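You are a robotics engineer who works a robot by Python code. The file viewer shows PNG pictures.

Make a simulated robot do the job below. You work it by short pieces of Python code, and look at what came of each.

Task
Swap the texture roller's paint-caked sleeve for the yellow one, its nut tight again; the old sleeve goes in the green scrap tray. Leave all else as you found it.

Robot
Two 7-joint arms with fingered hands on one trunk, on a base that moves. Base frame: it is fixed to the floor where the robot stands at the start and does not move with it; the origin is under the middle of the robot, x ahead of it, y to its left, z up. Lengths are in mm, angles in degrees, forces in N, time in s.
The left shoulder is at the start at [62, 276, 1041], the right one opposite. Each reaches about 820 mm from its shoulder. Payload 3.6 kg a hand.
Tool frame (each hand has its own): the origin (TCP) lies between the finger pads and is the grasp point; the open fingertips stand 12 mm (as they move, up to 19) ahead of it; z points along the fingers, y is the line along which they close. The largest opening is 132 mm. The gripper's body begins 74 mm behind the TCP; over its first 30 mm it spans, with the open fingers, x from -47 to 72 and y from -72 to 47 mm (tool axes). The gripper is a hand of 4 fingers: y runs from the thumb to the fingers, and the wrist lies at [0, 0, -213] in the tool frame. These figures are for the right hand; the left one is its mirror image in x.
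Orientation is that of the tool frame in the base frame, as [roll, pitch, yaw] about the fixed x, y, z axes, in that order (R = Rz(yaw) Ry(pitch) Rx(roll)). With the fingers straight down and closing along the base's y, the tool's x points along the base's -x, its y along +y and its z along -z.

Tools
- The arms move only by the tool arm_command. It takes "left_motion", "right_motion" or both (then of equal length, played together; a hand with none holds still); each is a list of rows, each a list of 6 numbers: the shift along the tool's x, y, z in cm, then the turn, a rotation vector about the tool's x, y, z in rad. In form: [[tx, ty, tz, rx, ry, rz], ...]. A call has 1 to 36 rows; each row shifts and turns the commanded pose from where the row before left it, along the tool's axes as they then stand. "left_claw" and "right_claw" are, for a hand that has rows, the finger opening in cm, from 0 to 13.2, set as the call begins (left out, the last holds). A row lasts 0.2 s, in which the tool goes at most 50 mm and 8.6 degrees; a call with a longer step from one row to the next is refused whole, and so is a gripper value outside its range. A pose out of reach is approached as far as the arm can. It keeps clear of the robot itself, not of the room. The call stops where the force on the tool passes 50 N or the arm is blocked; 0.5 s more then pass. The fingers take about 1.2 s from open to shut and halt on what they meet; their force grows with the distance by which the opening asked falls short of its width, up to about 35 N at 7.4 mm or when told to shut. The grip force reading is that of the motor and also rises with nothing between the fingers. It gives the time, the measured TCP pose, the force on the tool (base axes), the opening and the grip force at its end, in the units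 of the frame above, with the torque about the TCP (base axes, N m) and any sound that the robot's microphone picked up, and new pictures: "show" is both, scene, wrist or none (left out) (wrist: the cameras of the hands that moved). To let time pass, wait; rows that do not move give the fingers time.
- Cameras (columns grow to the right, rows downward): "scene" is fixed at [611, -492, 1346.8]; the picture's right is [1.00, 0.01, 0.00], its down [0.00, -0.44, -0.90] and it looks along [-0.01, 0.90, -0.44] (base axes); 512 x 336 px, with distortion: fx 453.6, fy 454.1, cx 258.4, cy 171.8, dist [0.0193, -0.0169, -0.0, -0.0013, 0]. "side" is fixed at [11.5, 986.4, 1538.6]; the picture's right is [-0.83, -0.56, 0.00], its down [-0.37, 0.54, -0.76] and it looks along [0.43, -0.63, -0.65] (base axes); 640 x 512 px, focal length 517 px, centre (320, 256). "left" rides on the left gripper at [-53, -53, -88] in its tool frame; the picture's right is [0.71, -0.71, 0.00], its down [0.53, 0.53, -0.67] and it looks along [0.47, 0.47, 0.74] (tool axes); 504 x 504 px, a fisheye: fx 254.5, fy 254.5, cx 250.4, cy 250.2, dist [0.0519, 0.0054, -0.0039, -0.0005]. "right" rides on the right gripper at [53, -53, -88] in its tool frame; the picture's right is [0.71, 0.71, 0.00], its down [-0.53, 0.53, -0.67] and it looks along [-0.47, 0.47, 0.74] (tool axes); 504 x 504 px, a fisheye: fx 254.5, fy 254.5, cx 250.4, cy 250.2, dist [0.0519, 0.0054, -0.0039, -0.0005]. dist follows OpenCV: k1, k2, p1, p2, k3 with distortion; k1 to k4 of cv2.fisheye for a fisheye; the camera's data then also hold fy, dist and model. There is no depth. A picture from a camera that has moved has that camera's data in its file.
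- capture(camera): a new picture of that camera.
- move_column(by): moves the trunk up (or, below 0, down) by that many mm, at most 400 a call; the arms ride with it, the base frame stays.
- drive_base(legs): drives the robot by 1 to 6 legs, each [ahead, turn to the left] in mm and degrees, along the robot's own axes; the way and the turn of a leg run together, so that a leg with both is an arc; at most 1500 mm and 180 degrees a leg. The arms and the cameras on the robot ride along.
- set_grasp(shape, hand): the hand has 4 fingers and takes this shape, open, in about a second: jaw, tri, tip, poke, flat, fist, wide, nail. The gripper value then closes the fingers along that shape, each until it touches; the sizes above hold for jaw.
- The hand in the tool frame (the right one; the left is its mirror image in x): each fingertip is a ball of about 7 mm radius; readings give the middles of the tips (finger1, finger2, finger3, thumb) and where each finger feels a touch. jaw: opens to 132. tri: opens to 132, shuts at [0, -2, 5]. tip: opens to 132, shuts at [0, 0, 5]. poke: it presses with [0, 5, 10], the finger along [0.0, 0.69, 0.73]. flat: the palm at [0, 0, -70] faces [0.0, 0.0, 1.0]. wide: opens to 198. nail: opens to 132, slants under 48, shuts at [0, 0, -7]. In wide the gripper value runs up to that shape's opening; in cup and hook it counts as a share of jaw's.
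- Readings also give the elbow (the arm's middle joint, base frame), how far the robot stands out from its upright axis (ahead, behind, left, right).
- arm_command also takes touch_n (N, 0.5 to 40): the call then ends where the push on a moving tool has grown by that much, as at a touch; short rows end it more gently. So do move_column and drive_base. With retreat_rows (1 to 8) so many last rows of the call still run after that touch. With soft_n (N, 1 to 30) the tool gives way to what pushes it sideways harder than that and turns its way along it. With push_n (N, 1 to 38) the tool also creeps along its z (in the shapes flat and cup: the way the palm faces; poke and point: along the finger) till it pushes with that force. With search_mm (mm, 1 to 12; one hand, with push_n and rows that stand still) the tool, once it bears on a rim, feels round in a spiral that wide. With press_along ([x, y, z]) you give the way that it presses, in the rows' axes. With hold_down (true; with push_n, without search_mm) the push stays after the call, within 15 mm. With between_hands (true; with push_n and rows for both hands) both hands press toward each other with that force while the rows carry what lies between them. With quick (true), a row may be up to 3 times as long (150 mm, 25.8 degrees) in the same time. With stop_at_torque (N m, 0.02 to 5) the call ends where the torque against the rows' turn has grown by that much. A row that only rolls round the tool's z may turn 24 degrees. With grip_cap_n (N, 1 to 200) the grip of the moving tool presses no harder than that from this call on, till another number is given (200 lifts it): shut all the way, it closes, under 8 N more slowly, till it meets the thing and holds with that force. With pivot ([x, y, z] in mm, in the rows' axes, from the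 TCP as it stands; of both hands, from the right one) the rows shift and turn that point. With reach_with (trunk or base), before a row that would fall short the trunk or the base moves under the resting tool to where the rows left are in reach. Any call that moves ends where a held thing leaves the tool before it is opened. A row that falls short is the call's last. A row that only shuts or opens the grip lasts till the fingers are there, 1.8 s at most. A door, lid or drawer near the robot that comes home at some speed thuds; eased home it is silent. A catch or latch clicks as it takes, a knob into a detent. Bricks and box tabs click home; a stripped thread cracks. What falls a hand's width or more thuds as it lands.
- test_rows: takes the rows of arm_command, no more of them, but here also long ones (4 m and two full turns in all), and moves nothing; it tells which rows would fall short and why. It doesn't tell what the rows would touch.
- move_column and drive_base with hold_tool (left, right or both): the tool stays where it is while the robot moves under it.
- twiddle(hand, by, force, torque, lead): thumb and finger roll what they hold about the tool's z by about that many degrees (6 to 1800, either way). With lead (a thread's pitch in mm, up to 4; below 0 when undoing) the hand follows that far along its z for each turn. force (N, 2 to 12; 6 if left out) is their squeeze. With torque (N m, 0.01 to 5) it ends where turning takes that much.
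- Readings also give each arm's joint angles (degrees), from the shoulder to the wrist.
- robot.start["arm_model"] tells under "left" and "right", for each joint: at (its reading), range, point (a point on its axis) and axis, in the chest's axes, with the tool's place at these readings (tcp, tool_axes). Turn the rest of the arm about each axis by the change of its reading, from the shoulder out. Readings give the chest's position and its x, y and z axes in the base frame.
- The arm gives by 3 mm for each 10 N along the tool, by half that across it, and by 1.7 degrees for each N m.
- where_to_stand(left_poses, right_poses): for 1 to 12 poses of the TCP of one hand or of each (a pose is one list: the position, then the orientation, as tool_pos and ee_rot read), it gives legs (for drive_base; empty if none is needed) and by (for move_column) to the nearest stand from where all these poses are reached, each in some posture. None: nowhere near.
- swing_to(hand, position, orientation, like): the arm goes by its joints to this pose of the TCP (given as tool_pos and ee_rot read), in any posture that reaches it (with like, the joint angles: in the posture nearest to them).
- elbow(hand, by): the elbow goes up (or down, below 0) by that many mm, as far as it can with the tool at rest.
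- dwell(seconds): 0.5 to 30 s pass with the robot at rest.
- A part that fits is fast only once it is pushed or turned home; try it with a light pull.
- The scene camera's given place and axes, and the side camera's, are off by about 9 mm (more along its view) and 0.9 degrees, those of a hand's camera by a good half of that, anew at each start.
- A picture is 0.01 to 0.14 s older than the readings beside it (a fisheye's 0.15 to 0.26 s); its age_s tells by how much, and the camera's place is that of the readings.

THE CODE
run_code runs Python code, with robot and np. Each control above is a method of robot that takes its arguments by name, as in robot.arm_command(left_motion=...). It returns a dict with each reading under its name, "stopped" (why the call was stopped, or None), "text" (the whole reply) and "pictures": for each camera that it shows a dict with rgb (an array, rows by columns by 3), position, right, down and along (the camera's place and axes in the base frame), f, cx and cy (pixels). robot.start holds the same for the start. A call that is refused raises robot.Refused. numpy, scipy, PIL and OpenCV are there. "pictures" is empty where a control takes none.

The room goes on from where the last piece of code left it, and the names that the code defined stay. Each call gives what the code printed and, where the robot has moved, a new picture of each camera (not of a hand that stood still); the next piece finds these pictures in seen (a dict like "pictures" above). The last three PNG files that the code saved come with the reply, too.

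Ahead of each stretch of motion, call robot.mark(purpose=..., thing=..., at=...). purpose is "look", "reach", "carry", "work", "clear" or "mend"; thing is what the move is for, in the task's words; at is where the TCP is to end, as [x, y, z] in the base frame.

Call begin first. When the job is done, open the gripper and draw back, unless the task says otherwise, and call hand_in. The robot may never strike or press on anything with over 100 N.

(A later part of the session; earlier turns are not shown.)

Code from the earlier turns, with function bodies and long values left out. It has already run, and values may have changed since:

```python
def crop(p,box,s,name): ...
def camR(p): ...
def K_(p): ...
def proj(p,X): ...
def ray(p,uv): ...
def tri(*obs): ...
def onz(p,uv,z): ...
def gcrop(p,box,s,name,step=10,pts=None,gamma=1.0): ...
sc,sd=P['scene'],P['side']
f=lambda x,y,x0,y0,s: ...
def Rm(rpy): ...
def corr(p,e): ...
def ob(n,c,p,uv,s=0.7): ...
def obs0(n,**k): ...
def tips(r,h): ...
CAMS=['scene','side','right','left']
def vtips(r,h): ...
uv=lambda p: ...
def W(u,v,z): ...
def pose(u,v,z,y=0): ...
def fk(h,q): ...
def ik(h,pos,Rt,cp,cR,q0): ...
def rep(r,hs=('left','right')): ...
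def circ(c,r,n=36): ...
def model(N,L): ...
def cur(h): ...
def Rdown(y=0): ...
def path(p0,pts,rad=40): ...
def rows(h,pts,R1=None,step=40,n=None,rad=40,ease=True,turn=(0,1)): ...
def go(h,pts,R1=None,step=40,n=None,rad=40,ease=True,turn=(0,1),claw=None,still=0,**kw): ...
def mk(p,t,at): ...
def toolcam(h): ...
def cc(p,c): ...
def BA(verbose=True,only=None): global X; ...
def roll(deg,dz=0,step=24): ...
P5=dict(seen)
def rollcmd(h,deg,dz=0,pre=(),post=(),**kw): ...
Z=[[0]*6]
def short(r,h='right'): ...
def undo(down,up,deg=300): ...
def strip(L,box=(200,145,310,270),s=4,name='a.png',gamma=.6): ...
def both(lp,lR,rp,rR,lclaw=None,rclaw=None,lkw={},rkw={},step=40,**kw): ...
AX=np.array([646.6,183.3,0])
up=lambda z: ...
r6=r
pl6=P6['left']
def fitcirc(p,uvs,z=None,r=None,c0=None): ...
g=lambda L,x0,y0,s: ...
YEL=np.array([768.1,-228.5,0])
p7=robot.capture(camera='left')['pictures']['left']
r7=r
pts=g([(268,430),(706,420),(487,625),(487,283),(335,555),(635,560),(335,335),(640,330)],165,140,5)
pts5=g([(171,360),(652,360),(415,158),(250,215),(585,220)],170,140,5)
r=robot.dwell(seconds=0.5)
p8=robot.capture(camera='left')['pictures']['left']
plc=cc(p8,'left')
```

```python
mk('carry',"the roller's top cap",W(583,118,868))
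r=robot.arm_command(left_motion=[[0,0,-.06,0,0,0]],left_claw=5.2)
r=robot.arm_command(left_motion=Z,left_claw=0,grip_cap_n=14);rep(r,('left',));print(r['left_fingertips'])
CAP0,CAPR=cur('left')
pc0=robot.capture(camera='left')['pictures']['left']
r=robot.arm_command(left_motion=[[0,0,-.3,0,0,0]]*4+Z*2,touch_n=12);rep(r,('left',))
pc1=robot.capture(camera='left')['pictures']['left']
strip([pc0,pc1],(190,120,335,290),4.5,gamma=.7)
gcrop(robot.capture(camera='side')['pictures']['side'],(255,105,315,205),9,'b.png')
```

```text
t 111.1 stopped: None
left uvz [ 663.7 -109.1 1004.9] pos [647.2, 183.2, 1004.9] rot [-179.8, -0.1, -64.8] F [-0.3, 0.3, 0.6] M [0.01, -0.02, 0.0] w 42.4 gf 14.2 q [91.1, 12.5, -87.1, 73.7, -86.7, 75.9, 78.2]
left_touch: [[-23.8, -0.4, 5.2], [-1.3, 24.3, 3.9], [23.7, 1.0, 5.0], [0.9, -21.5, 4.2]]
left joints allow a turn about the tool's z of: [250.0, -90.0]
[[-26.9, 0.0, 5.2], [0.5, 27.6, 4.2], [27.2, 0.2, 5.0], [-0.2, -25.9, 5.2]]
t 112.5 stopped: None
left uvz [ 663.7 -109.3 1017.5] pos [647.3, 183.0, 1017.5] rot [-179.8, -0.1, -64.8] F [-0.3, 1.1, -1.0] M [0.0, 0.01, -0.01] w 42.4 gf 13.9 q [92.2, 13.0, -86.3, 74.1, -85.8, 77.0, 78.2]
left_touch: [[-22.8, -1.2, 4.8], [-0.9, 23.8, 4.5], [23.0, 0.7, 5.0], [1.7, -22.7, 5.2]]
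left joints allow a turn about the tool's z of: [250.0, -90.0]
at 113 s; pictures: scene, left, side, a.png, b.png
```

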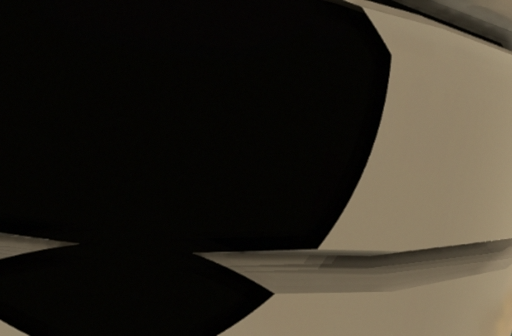

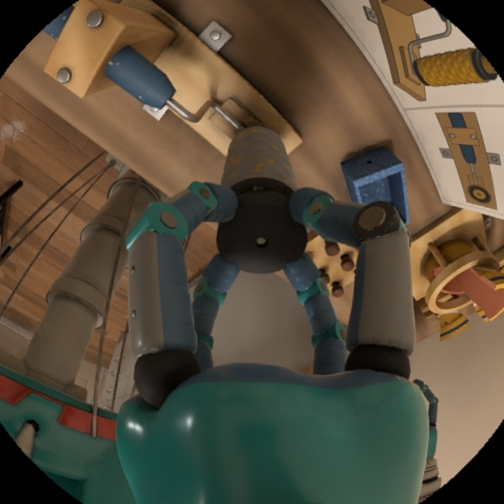

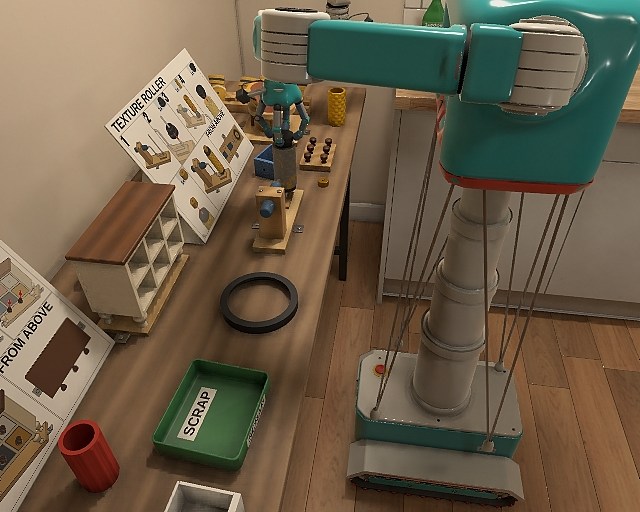

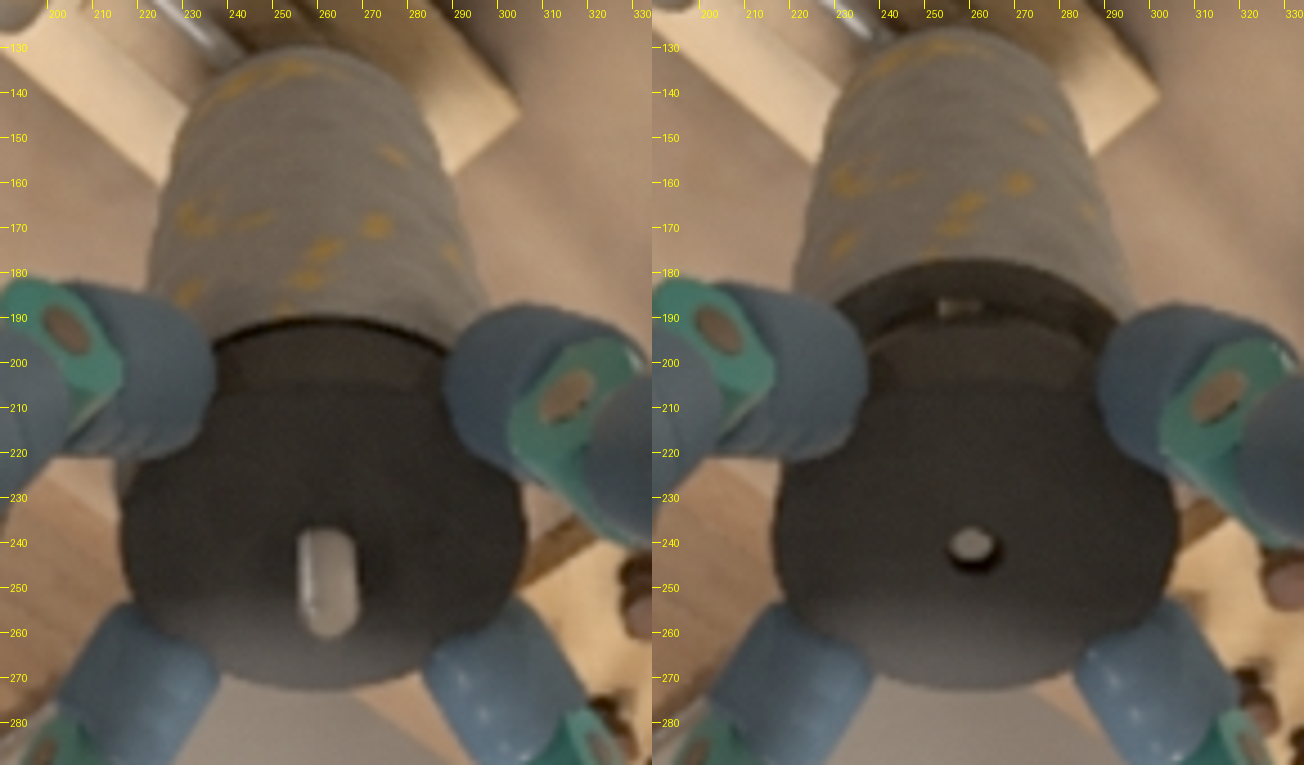

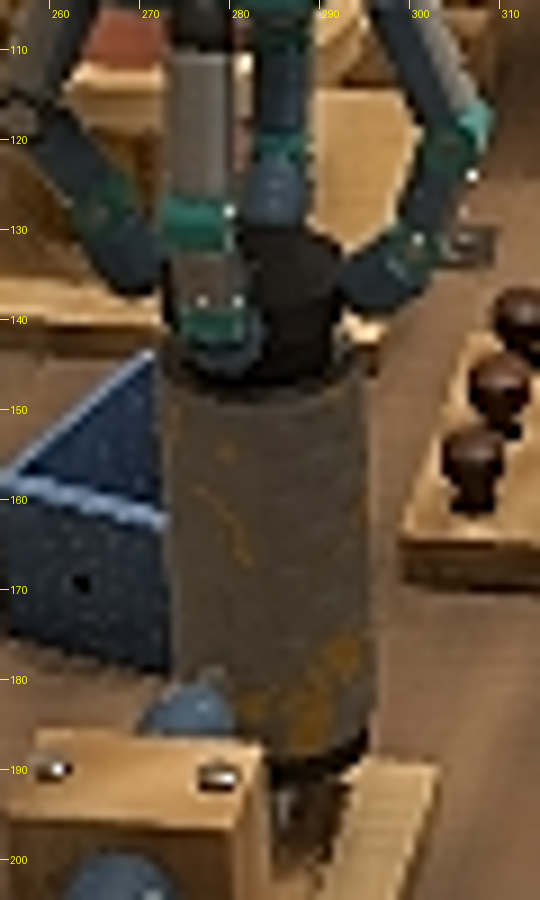

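```python
CAPS=W(583,118,0)
p0,R0=cur('left')
r=go('left',[p0+up(70),CAPS+up(1087),CAPS+up(895)],R0,rad=30,still=1);print(uv(np.array(r['left_elbow'])))
gcrop(robot.capture(camera='side')['pictures']['side'],(240,170,350,290),8,'b.png')
```

```text
t 116.1 stopped: None
left uvz [582.1 117.  892.8] pos [477.3, 353.2, 892.8] rot [-180.0, -0.2, -64.8] F [0.5, 0.0, -0.1] M [-0.01, 0.02, -0.02] w 42.4 gf 13.4 q [71.2, 47.6, -97.0, 113.4, -110.5, 64.4, 85.2]
left_touch: [[-23.0, -1.0, 5.9], [-0.2, 23.5, 3.7], [23.0, 0.8, 5.9], [1.5, -21.6, 5.7]]
left joints allow a turn about the tool's z of: [270.0, -120.0]
[ 529.6  372.3 1241.2]
at 116 s; pictures: scene, left, side, b.png
```

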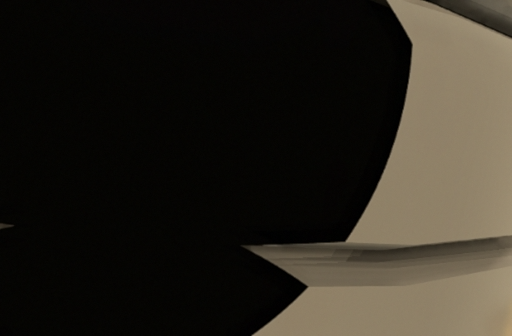

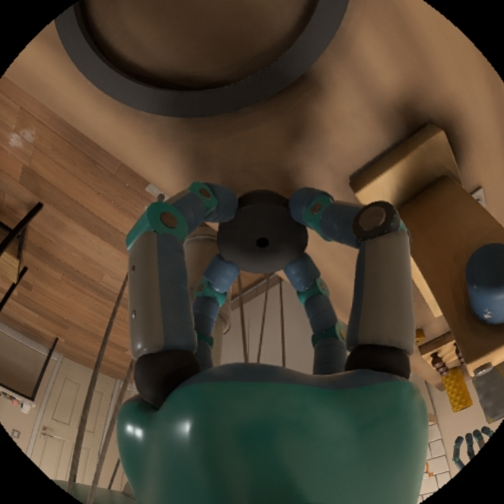

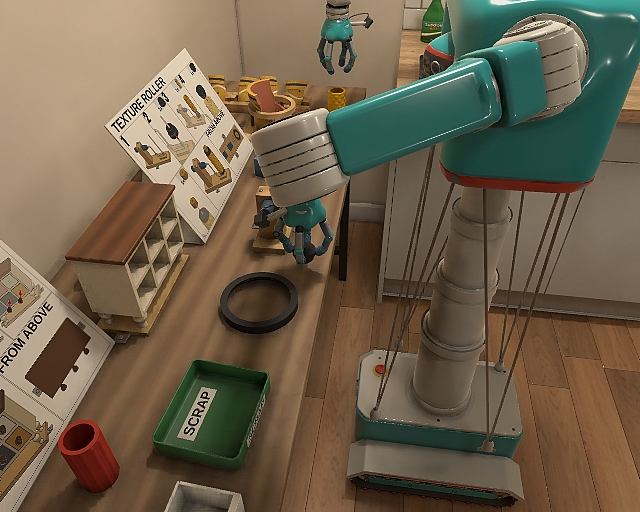

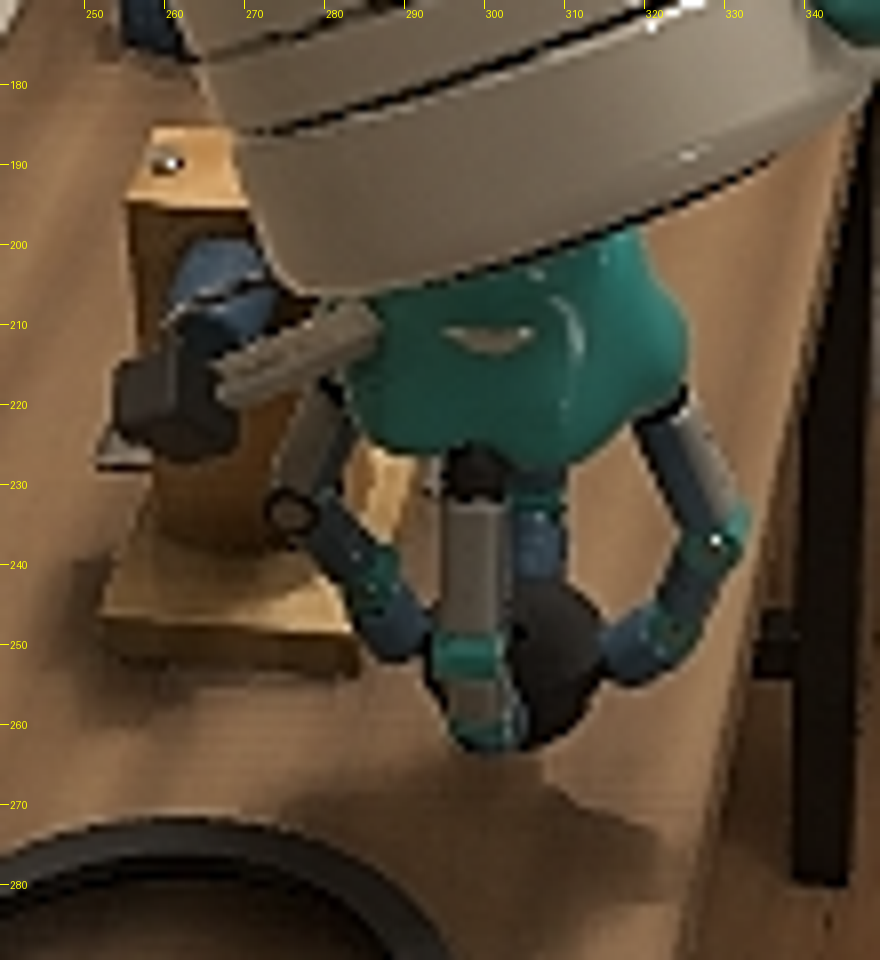

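```python
r=robot.arm_command(left_motion=[[0,0,.5,0,0,0]]*2+[[0,0,.25,0,0,0]]*12,touch_n=2.5);rep(r,('left',))
if r['stopped']:
    CAPP,CAPPR=cur('left')
    pa=robot.capture(camera='left')['pictures']['left']
    mk('clear',"the roller's top cap",CAPP+up(150))
    r=robot.arm_command(left_motion=Z*2,left_claw=6.2);rep(r,('left',))
    CAPP=(CAPP+cur('left')[0])/2
    pcap=robot.capture(camera='left')['pictures']['left']
    strip([pa,pcap],(190,140,335,290),4.5,gamma=.7)
```

```text
t 118.9 stopped: stopped in row 12 (left hand): the force on the tool changed by as much as was asked; the commanded pose now lies on the row's line, as far along as the tool got
left uvz [582.3 117.2 864. ] pos [477.3, 353.5, 864.0] rot [-179.9, -0.1, -64.9] F [0.0, -0.4, 0.5] M [0.03, -0.02, 0.0] w 42.7 gf 14.8 q [68.3, 45.5, -97.8, 109.8, -113.2, 62.8, 84.6]
left_touch: [[-22.7, -0.8, 4.3], [-1.2, 23.2, 4.2], [23.1, 1.0, 5.7], [1.1, -22.5, 4.2]]
left joints allow a turn about the tool's z of: [280.0, -140.0]
stopped in row 12 (left hand): the force on the tool changed by as much as was asked; the commanded pose now lies on the row's line, as far along as the tool got
t 120.3 stopped: None
left uvz [582.3 117.2 863.8] pos [477.3, 353.5, 863.8] rot [-179.9, -0.1, -64.9] F [-0.7, 0.6, 0.8] M [0.01, -0.02, 0.04] w 62.7 gf 0.1 q [68.3, 45.5, -97.9, 109.8, -113.2, 62.8, 84.5]
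left joints allow a turn about the tool's z of: [280.0, -140.0]
at 120 s; pictures: scene, left, side, a.png
```

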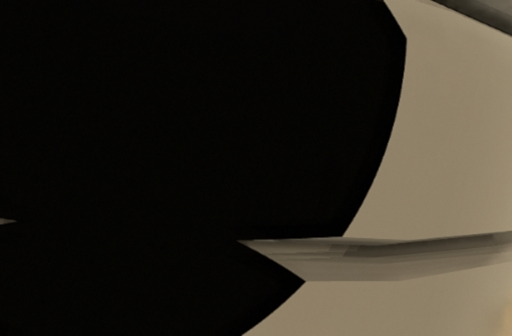

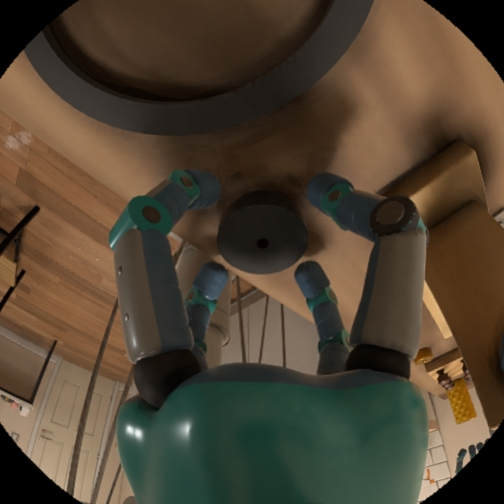

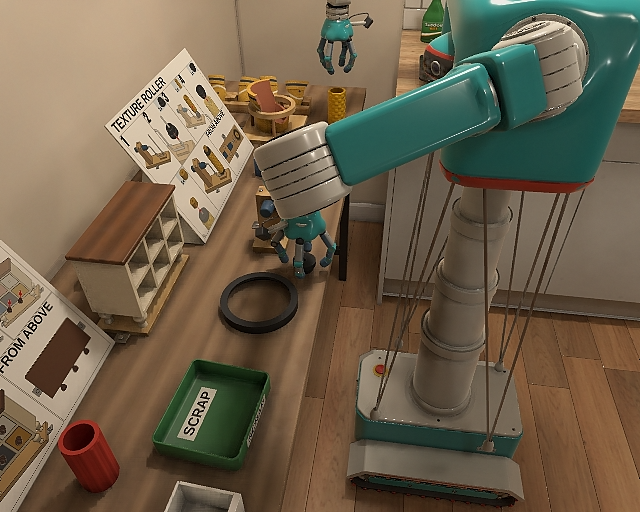

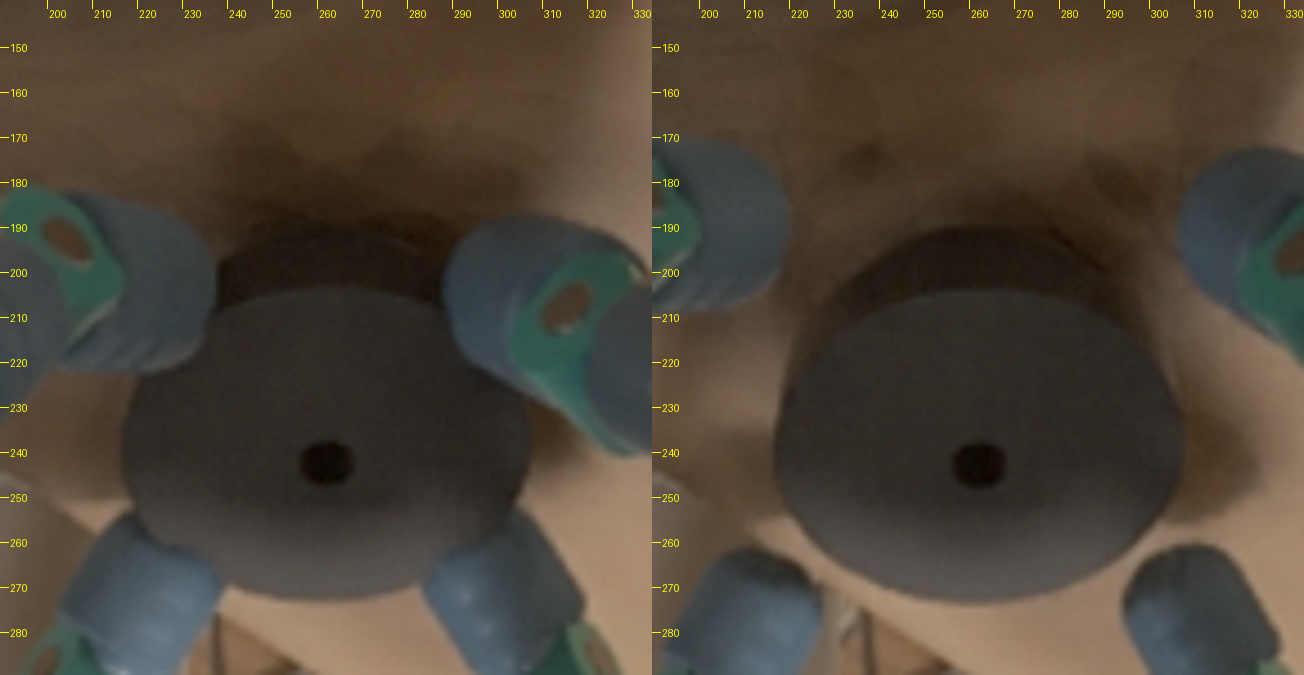

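```python
mk('reach',"the paint-caked sleeve",AX+up(978))
p0,R0=cur('left')
r=go('left',[CAPS+up(1055),AX+up(1065),AX+up(1030)],Rdown(90),rad=55,claw=68,still=1)
p9=robot.capture(camera='left')['pictures']['left'];plc=cc(p9,'left')
gcrop(p9,(190,100,335,290),5,'a.png',gamma=.7,pts=np.r_[proj(plc,circ(AX+up(993.5),19)),proj(plc,circ(AX+up(993.5),25)),proj(plc,[AX+up(1015)])])
```

```text
t 123.9 stopped: None
left uvz [ 664.4 -109.3 1031. ] pos [647.9, 183.3, 1031.0] rot [-179.9, -0.1, -64.9] F [0.3, 0.2, -0.2] M [-0.03, 0.02, -0.01] w 67.8 gf 0.0 q [92.7, 13.6, -84.6, 74.4, -85.6, 78.7, 78.0]
left joints allow a turn about the tool's z of: [250.0, -90.0]
at 124 s; pictures: scene, left, side, a.png
```

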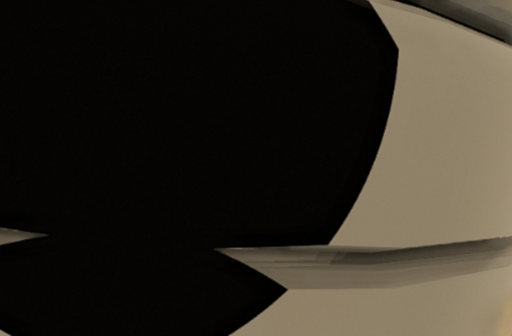

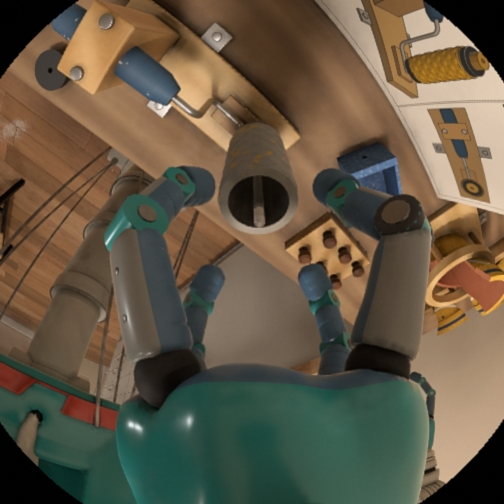

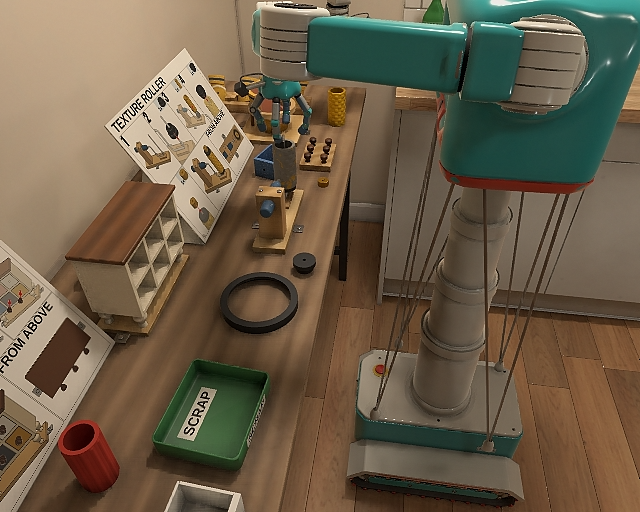

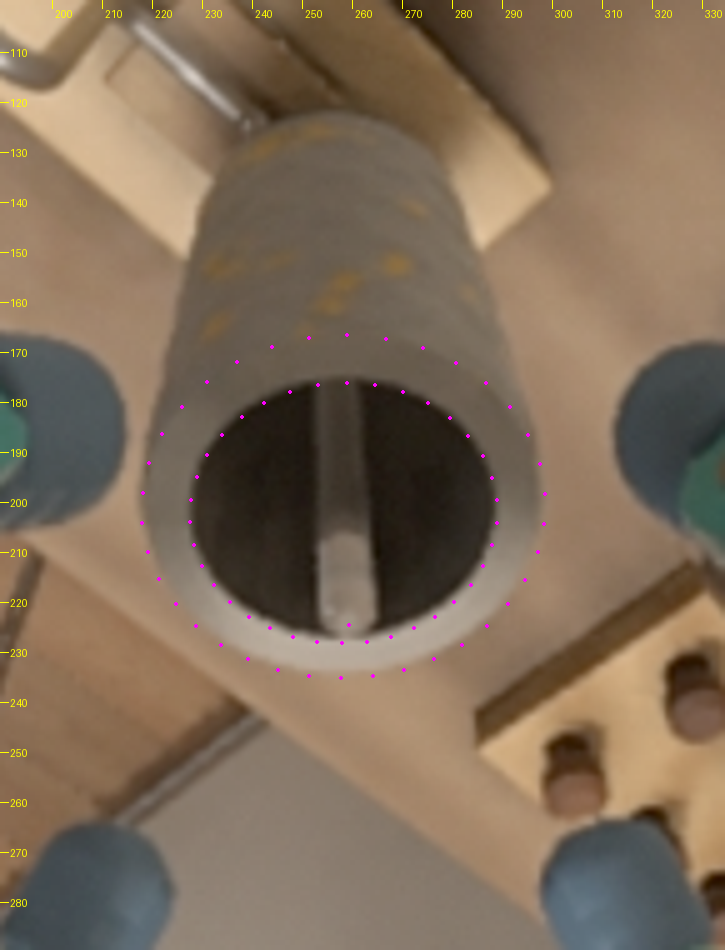

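```python
mk('reach',"the paint-caked sleeve (left hand) and the yellow sleeve (right hand)",AX+up(977))
n=5
r=robot.arm_command(left_motion=rows('left',[[646.9,183.2,977]],Rdown(90),n=n)+Z,right_motion=rows('right',[YEL+up(924)],Rdown(-20),n=n)+Z,right_claw=6.8);rep(r)
pa=robot.capture(camera='left')['pictures']['left'];pb=robot.capture(camera='right')['pictures']['right']
gcrop(pa,(170,140,350,330),4.5,'a.png',gamma=.7,pts=np.r_[proj(cc(pa,'left'),circ(AX+up(993.5),19)),proj(cc(pa,'left'),tips(r,'left'))])
gcrop(pb,(170,140,350,330),4.5,'b.png',gamma=.7,pts=np.r_[proj(cc(pb,'right'),circ(YEL+up(940),19)),proj(cc(pb,'right'),tips(r,'right'))])
```

```text
t 125.6 stopped: None
left uvz [ 663.4 -108.5  978.2] pos [646.7, 183.6, 978.2] rot [-179.9, -0.2, -64.8] F [0.7, 0.4, -0.4] M [0.01, -0.03, 0.04] w 67.8 gf 0.1 q [88.1, 11.1, -88.0, 71.9, -89.1, 74.5, 77.5]
right uvz [ 598.2 -535.2  924. ] pos [768.9, -230.4, 924.0] rot [180.0, 0.1, -175.0] F [0.4, 0.0, -0.8] M [0.02, -0.01, 0.0] w 67.8 gf 0.0 q [41.2, 85.5, -66.4, 105.0, 82.7, -63.3, -39.0]
left joints allow a turn about the tool's z of: [240.0, -90.0]
right joints allow a turn about the tool's z of: [210.0, -130.0]
at 126 s; pictures: scene, right, left, side, a.png, b.png
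```

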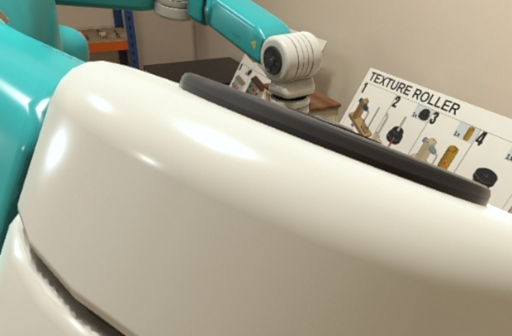

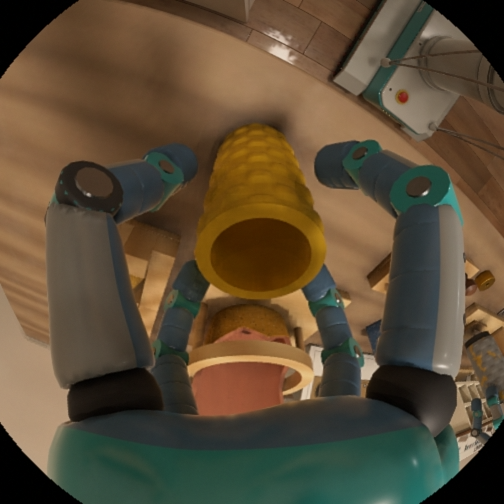

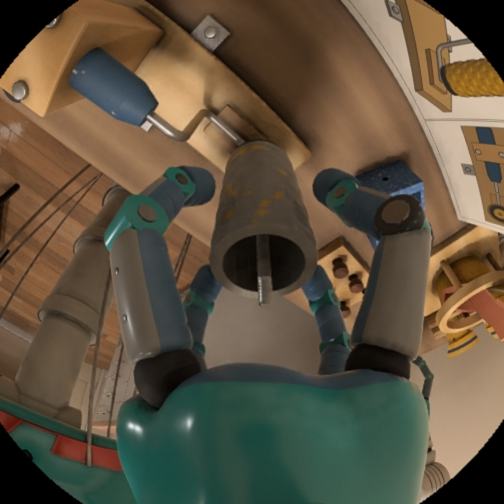

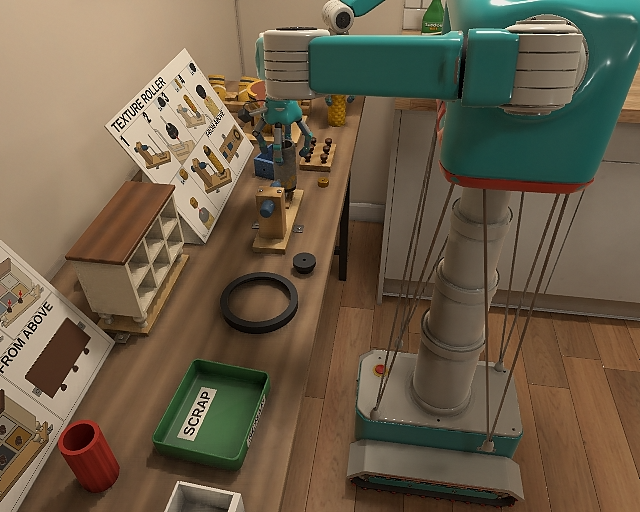

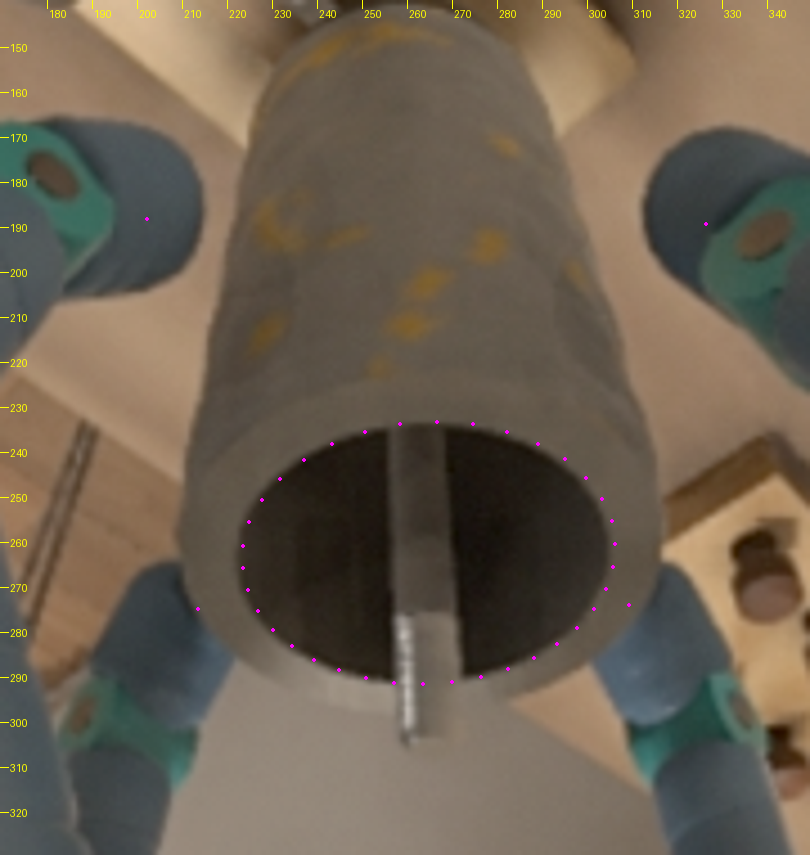

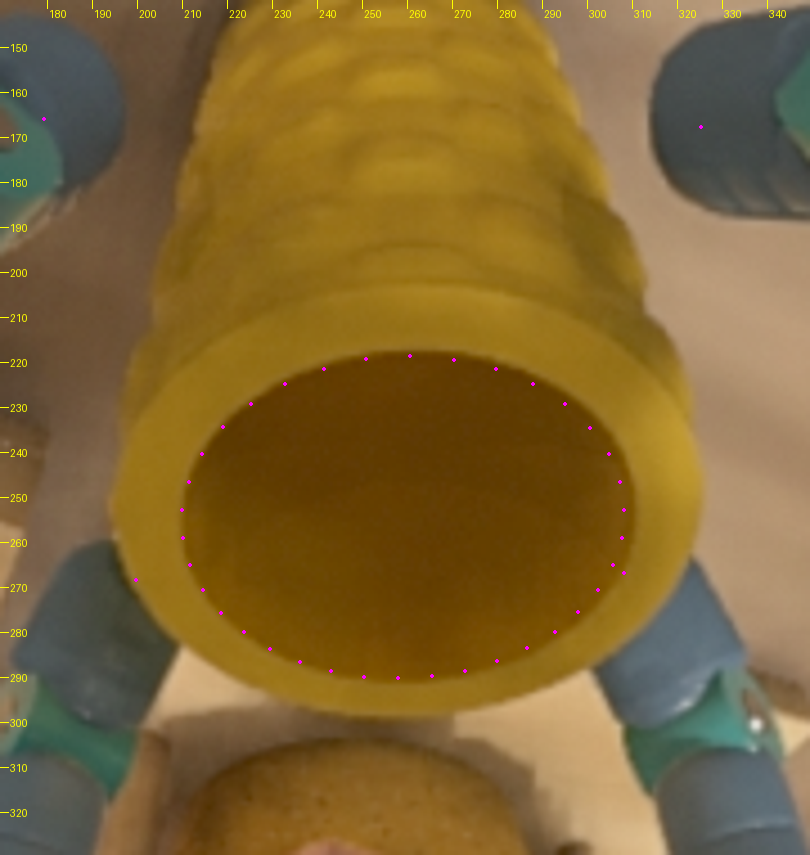

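```python
r=robot.arm_command(left_motion=Z,right_motion=rows('right',[YEL+[0,.3,924]],Rdown(-20),n=1),left_claw=5.8,right_claw=5.8)
r=robot.arm_command(left_motion=Z,right_motion=Z,left_claw=0,right_claw=0,grip_cap_n=14);rep(r)
YG=cur('right');OG=cur('left')
py0=robot.capture(camera='right')['pictures']['right']
mk('carry',"the paint-caked sleeve",W(655,470,930))
s0=robot.capture(camera='side')['pictures']['side']
r=robot.arm_command(left_motion=[[0,0,-.4,0,0,0]]*6+Z*2,touch_n=15);rep(r,('left',))
s1=robot.capture(camera='side')['pictures']['side']
strip([s0,s1],(255,115,315,215),9,gamma=.8)
gcrop(py0,(170,110,350,330),4.5,'b.png',gamma=.7)
pr_=robot.capture(camera='right')['pictures']['right'];gcrop(pr_,(430,260,504,400),7,'c.png',gamma=.7)
```

```text
t 127.6 stopped: None
left uvz [ 663.6 -108.3  978. ] pos [646.7, 183.9, 978.0] rot [-179.9, -0.1, -64.8] F [0.5, 0.4, -0.2] M [0.03, 0.06, -0.02] w 46.5 gf 13.8 q [88.1, 11.1, -88.0, 71.9, -89.1, 74.4, 77.5]
right uvz [ 597.8 -532.2  924.8] pos [767.3, -227.8, 924.8] rot [-179.9, -0.1, -174.6] F [-0.9, 0.1, -0.8] M [0.01, 0.0, 0.0] w 48.7 gf 13.8 q [41.3, 85.3, -66.4, 105.2, 82.5, -63.5, -39.0]
left_touch: [[-22.9, 0.8, 4.0], [1.1, 27.4, 4.7], [26.0, 0.9, 4.0], [0.3, -22.9, 3.9]]
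right_touch: [[27.5, 0.0, 5.0], [0.8, 22.3, 4.4], [-21.8, -1.4, 4.3], [1.0, -28.3, 5.0]]
left joints allow a turn about the tool's z of: [240.0, -90.0]
right joints allow a turn about the tool's z of: [210.0, -130.0]
t 129.7 stopped: None
left uvz [ 662.8 -106.8 1002.9] pos [645.4, 184.9, 1002.9] rot [-179.9, -0.2, -64.8] F [1.2, -0.6, -0.4] M [0.01, 0.0, 0.03] w 46.1 gf 13.8 q [90.2, 12.6, -86.5, 73.8, -87.6, 76.3, 78.1]
left_touch: [[-23.7, 0.8, 4.2], [0.5, 27.7, 4.9], [25.7, 0.3, 4.1], [1.4, -22.6, 4.8]]
right_touch: [[28.2, -1.4, 4.1], [1.3, 22.1, 3.7], [-22.6, -0.5, 4.0], [0.9, -28.0, 5.4]]
left joints allow a turn about the tool's z of: [250.0, -90.0]
at 130 s; pictures: scene, right, left, side, a.png, b.png, c.png
```

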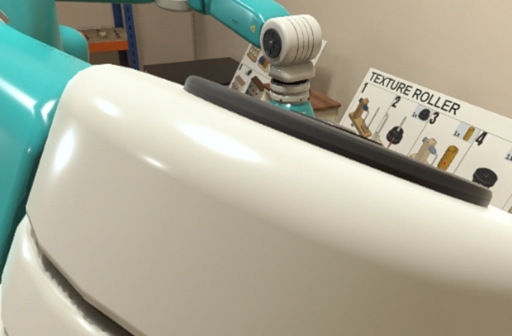

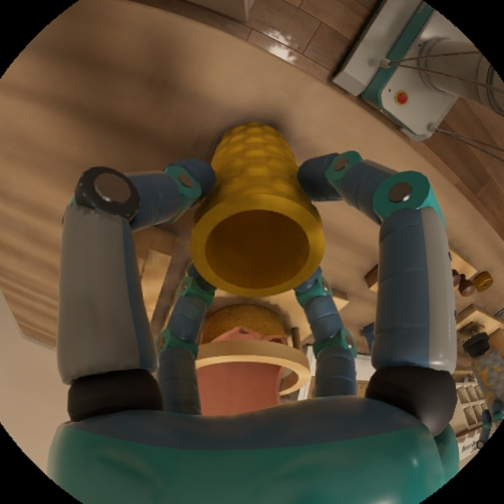

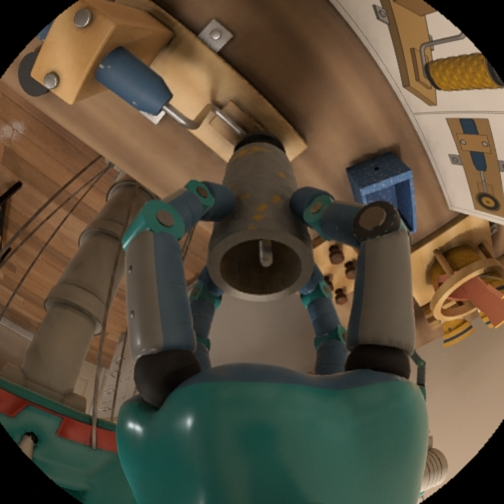

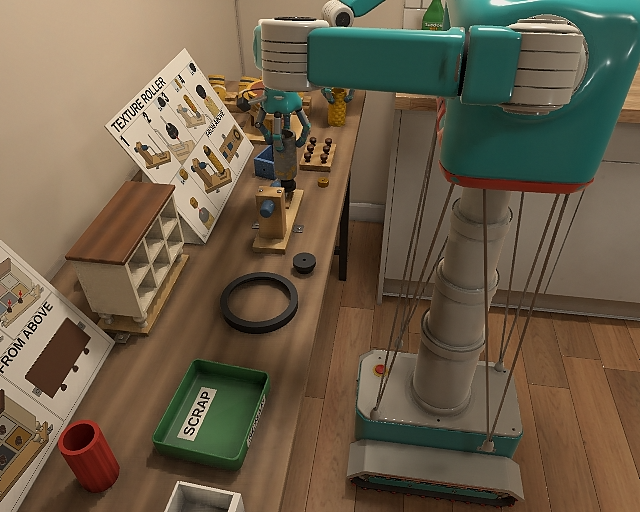

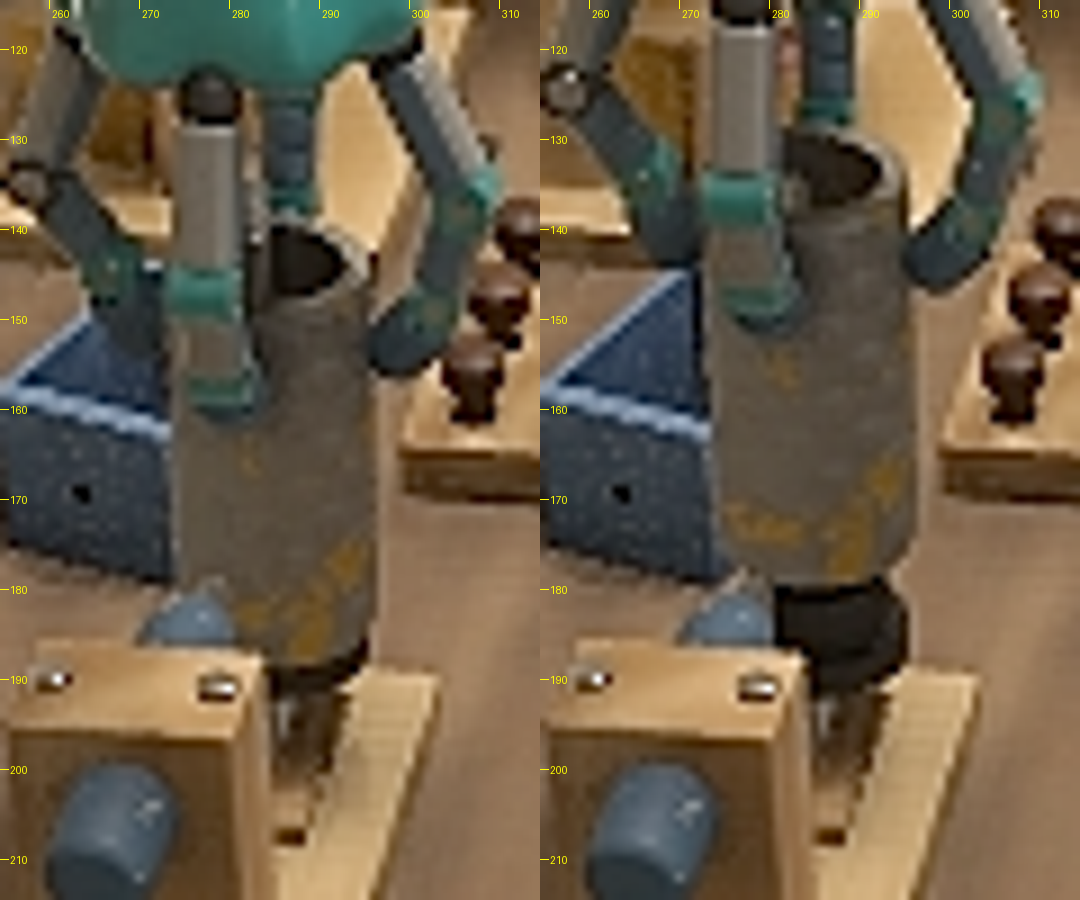

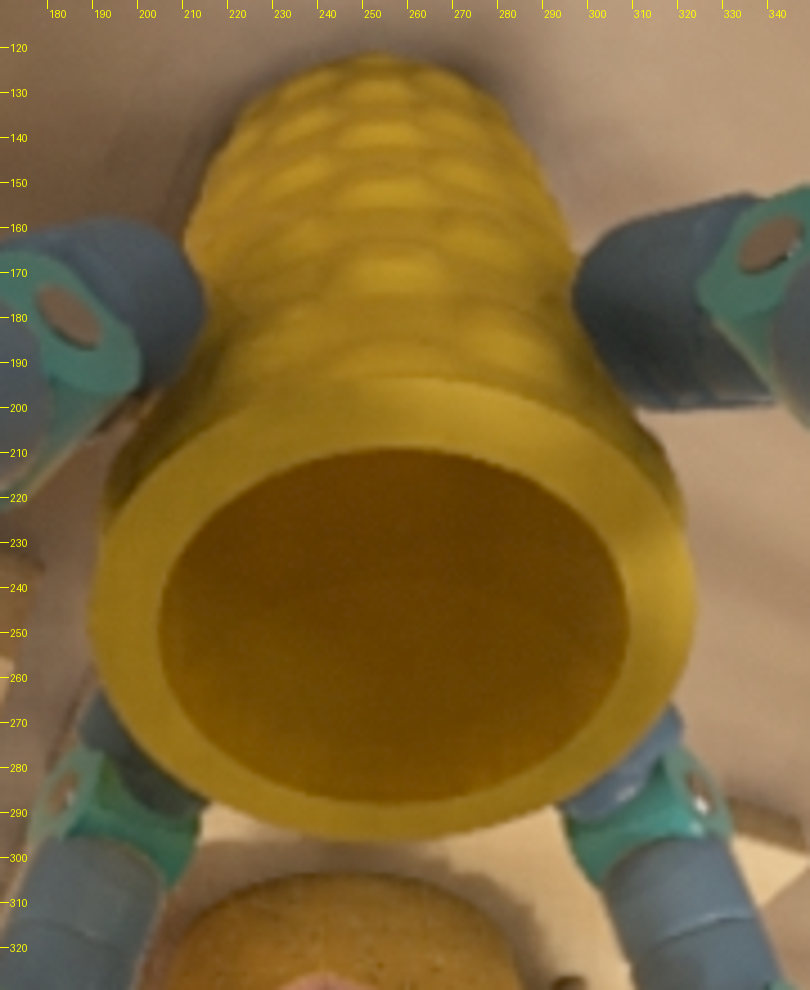

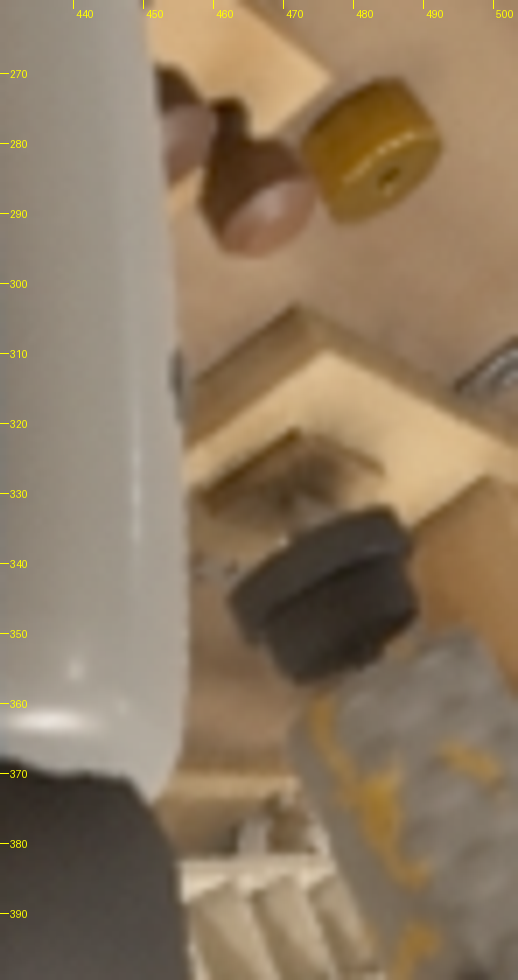

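```python
mk('carry',"the paint-caked sleeve to the scrap tray (left hand), the yellow sleeve to the axle (right hand)",W(655,468,975))
pL,RL=cur('left');pR,RR=cur('right')
r=both([[646.5,183.8,1145],W(655,468,1120),W(655,468,975)],Rdown(90),[pR+up(205),AX+up(1128)],Rdown(-10),lkw=dict(rad=35),rkw=dict(rad=90),step=42)
r=robot.dwell(seconds=0.5);rep(r)
P10={c:robot.capture(camera=c)['pictures'][c] for c in CAMS};r10=r
```

```text
26 every row is in reach
left fingertips at the last pose, as now bent (base frame): [[383.0, 726.0, 972.0], [366.0, 688.0, 971.0], [408.0, 674.0, 972.0], [418.0, 712.0, 971.0]]
right fingertips at the last pose, as now bent (base frame): [[617.0, 176.0, 1123.0], [642.0, 209.0, 1124.0], [673.0, 191.0, 
t 135.4 stopped: None
left uvz [653.5 467.2 976. ] pos [393.1, 700.6, 976.0] rot [180.0, 0.3, -64.8] F [0.1, -1.1, -0.6] M [0.0, -0.02, 0.03] w 46.0 gf 14.1 q [64.4, 85.5, -86.3, 87.9, -81.6, 64.4, 13.9]
right uvz [ 664.5 -107.6 1128.2] pos [647.3, 184.9, 1128.2] rot [180.0, -0.1, -165.2] F [-0.1, -0.4, -0.8] M [-0.01, 0.01, -0.01] w 48.7 gf 14.1 q [87.5, 30.1, -65.2, 91.2, 91.5, -97.4, -1.3]
left_touch: [[-23.9, 0.8, 4.4], [0.4, 28.4, 5.5], [26.5, 1.0, 4.9], [1.7, -23.1, 4.7]]
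right_touch: [[27.6, -0.9, 4.5], [1.1, 22.9, 3.8], [-21.5, -0.7, 4.6], [1.4, -28.4, 5.2]]
left joints allow a turn about the tool's z of: [180.0, -160.0]
right joints allow a turn about the tool's z of: [170.0, -170.0]
elbows [ 392.5  498.7 1312.8] [ 579.4 -381.  1305.2]
t 135.9 stopped: None
left uvz [653.7 467.4 975.8] pos [393.2, 700.9, 975.8] rot [179.9, 0.3, -64.8] F [-0.1, -0.9, -1.3] M [-0.01, 0.06, 0.0] w 46.0 gf 13.8 q [64.3, 85.5, -86.3, 87.8, -81.6, 64.4, 13.9]
right uvz [ 664.7 -107.9 1128.1] pos [647.6, 184.7, 1128.1] rot [179.9, -0.2, -165.2] F [-0.8, 0.0, -0.9] M [0.0, 0.02, 0.01] w 48.7 gf 13.6 q [87.4, 30.1, -65.2, 91.2, 91.5, -97.3, -1.3]
left_touch: [[-23.2, 0.7, 4.1], [1.6, 27.9, 5.3], [26.0, 1.5, 4.5], [0.7, -23.5, 4.6]]
right_touch: [[27.7, -2.0, 5.2], [0.7, 23.6, 3.9], [-22.3, -1.0, 4.9], [0.3, -27.5, 5.1]]
at 136 s; pictures: scene, right, left, side
```

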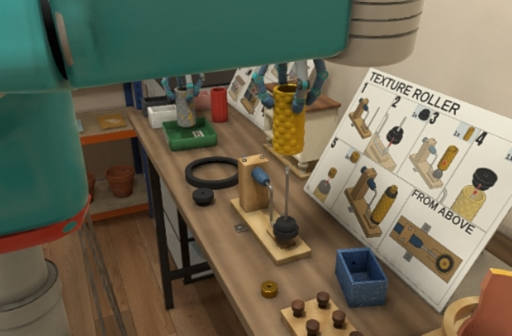

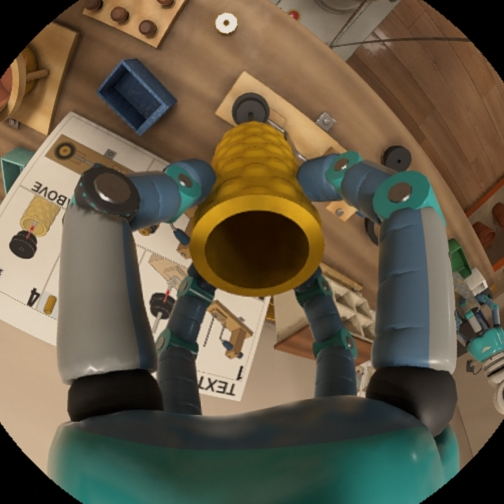

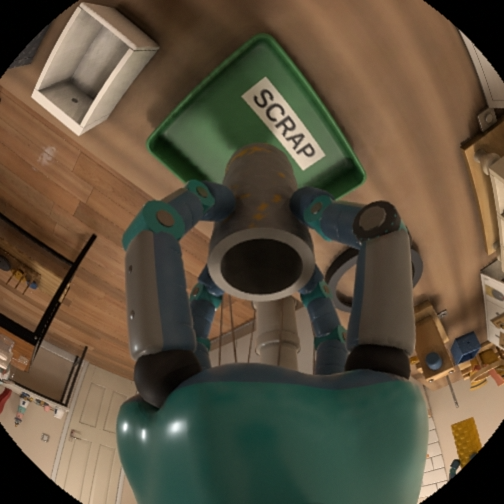

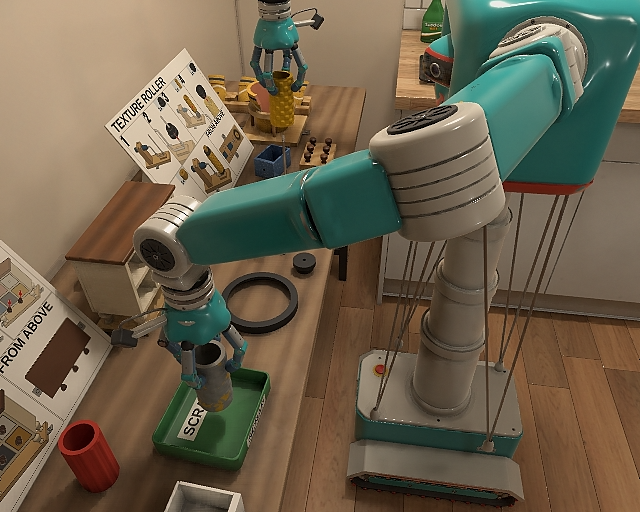

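```python
plc=cc(P10['left'],'left');prc=cc(P10['right'],'right');scc=cc(sc,'scene');sdc=cc(sd,'side')
print('tray',[uv(onz(plc,q,876)) for q in [(265,32),(145,145),(369,178)]])
pR,RR=cur('right')
inner=g([(158,625),(629,625),(392,448),(392,804),(225,500),(560,500),(228,752),(560,752)],170,110,4.5)
top,_=fitcirc(prc,inner,r=19.1,c0=pR+up(15));print(top,_,RR.T@(np.array([top[0],top[1],top[3]])-pR))
T=np.array([top[0],top[1],top[3]])
gcrop(P10['right'],(170,85,350,305),4.5,'a.png',gamma=.7,pts=proj(prc,np.r_[circ(T,19.1),circ(T-up(100),25),circ(AX+up(893.5),23)]))
gcrop(P10['scene'],(255,70,325,255),6,'b.png',pts=proj(scc,np.r_[circ(T,25),circ(T-up(100),25),circ(AX+up(893.5),23),[AX+up(1015)]]))
gcrop(P10['side'],(255,60,315,175),9,'c.png',pts=proj(sdc,np.r_[circ(T,25),circ(T-up(100),25),[AX+up(1015)]]))
```

```text
tray [array([729.1, 535.8, 876. ]), array([604.6, 547.1, 876. ]), array([718.9, 391.4, 876. ])]
[ 645.48  182.59   20.   1145.1 ] [-0.13 -0.23  0.13  0.2   0.32 -0.23 -0.33  0.25] [  2.64798144  -1.46879543 -16.99344975]
at 136 s; pictures: a.png, b.png, c.png
```

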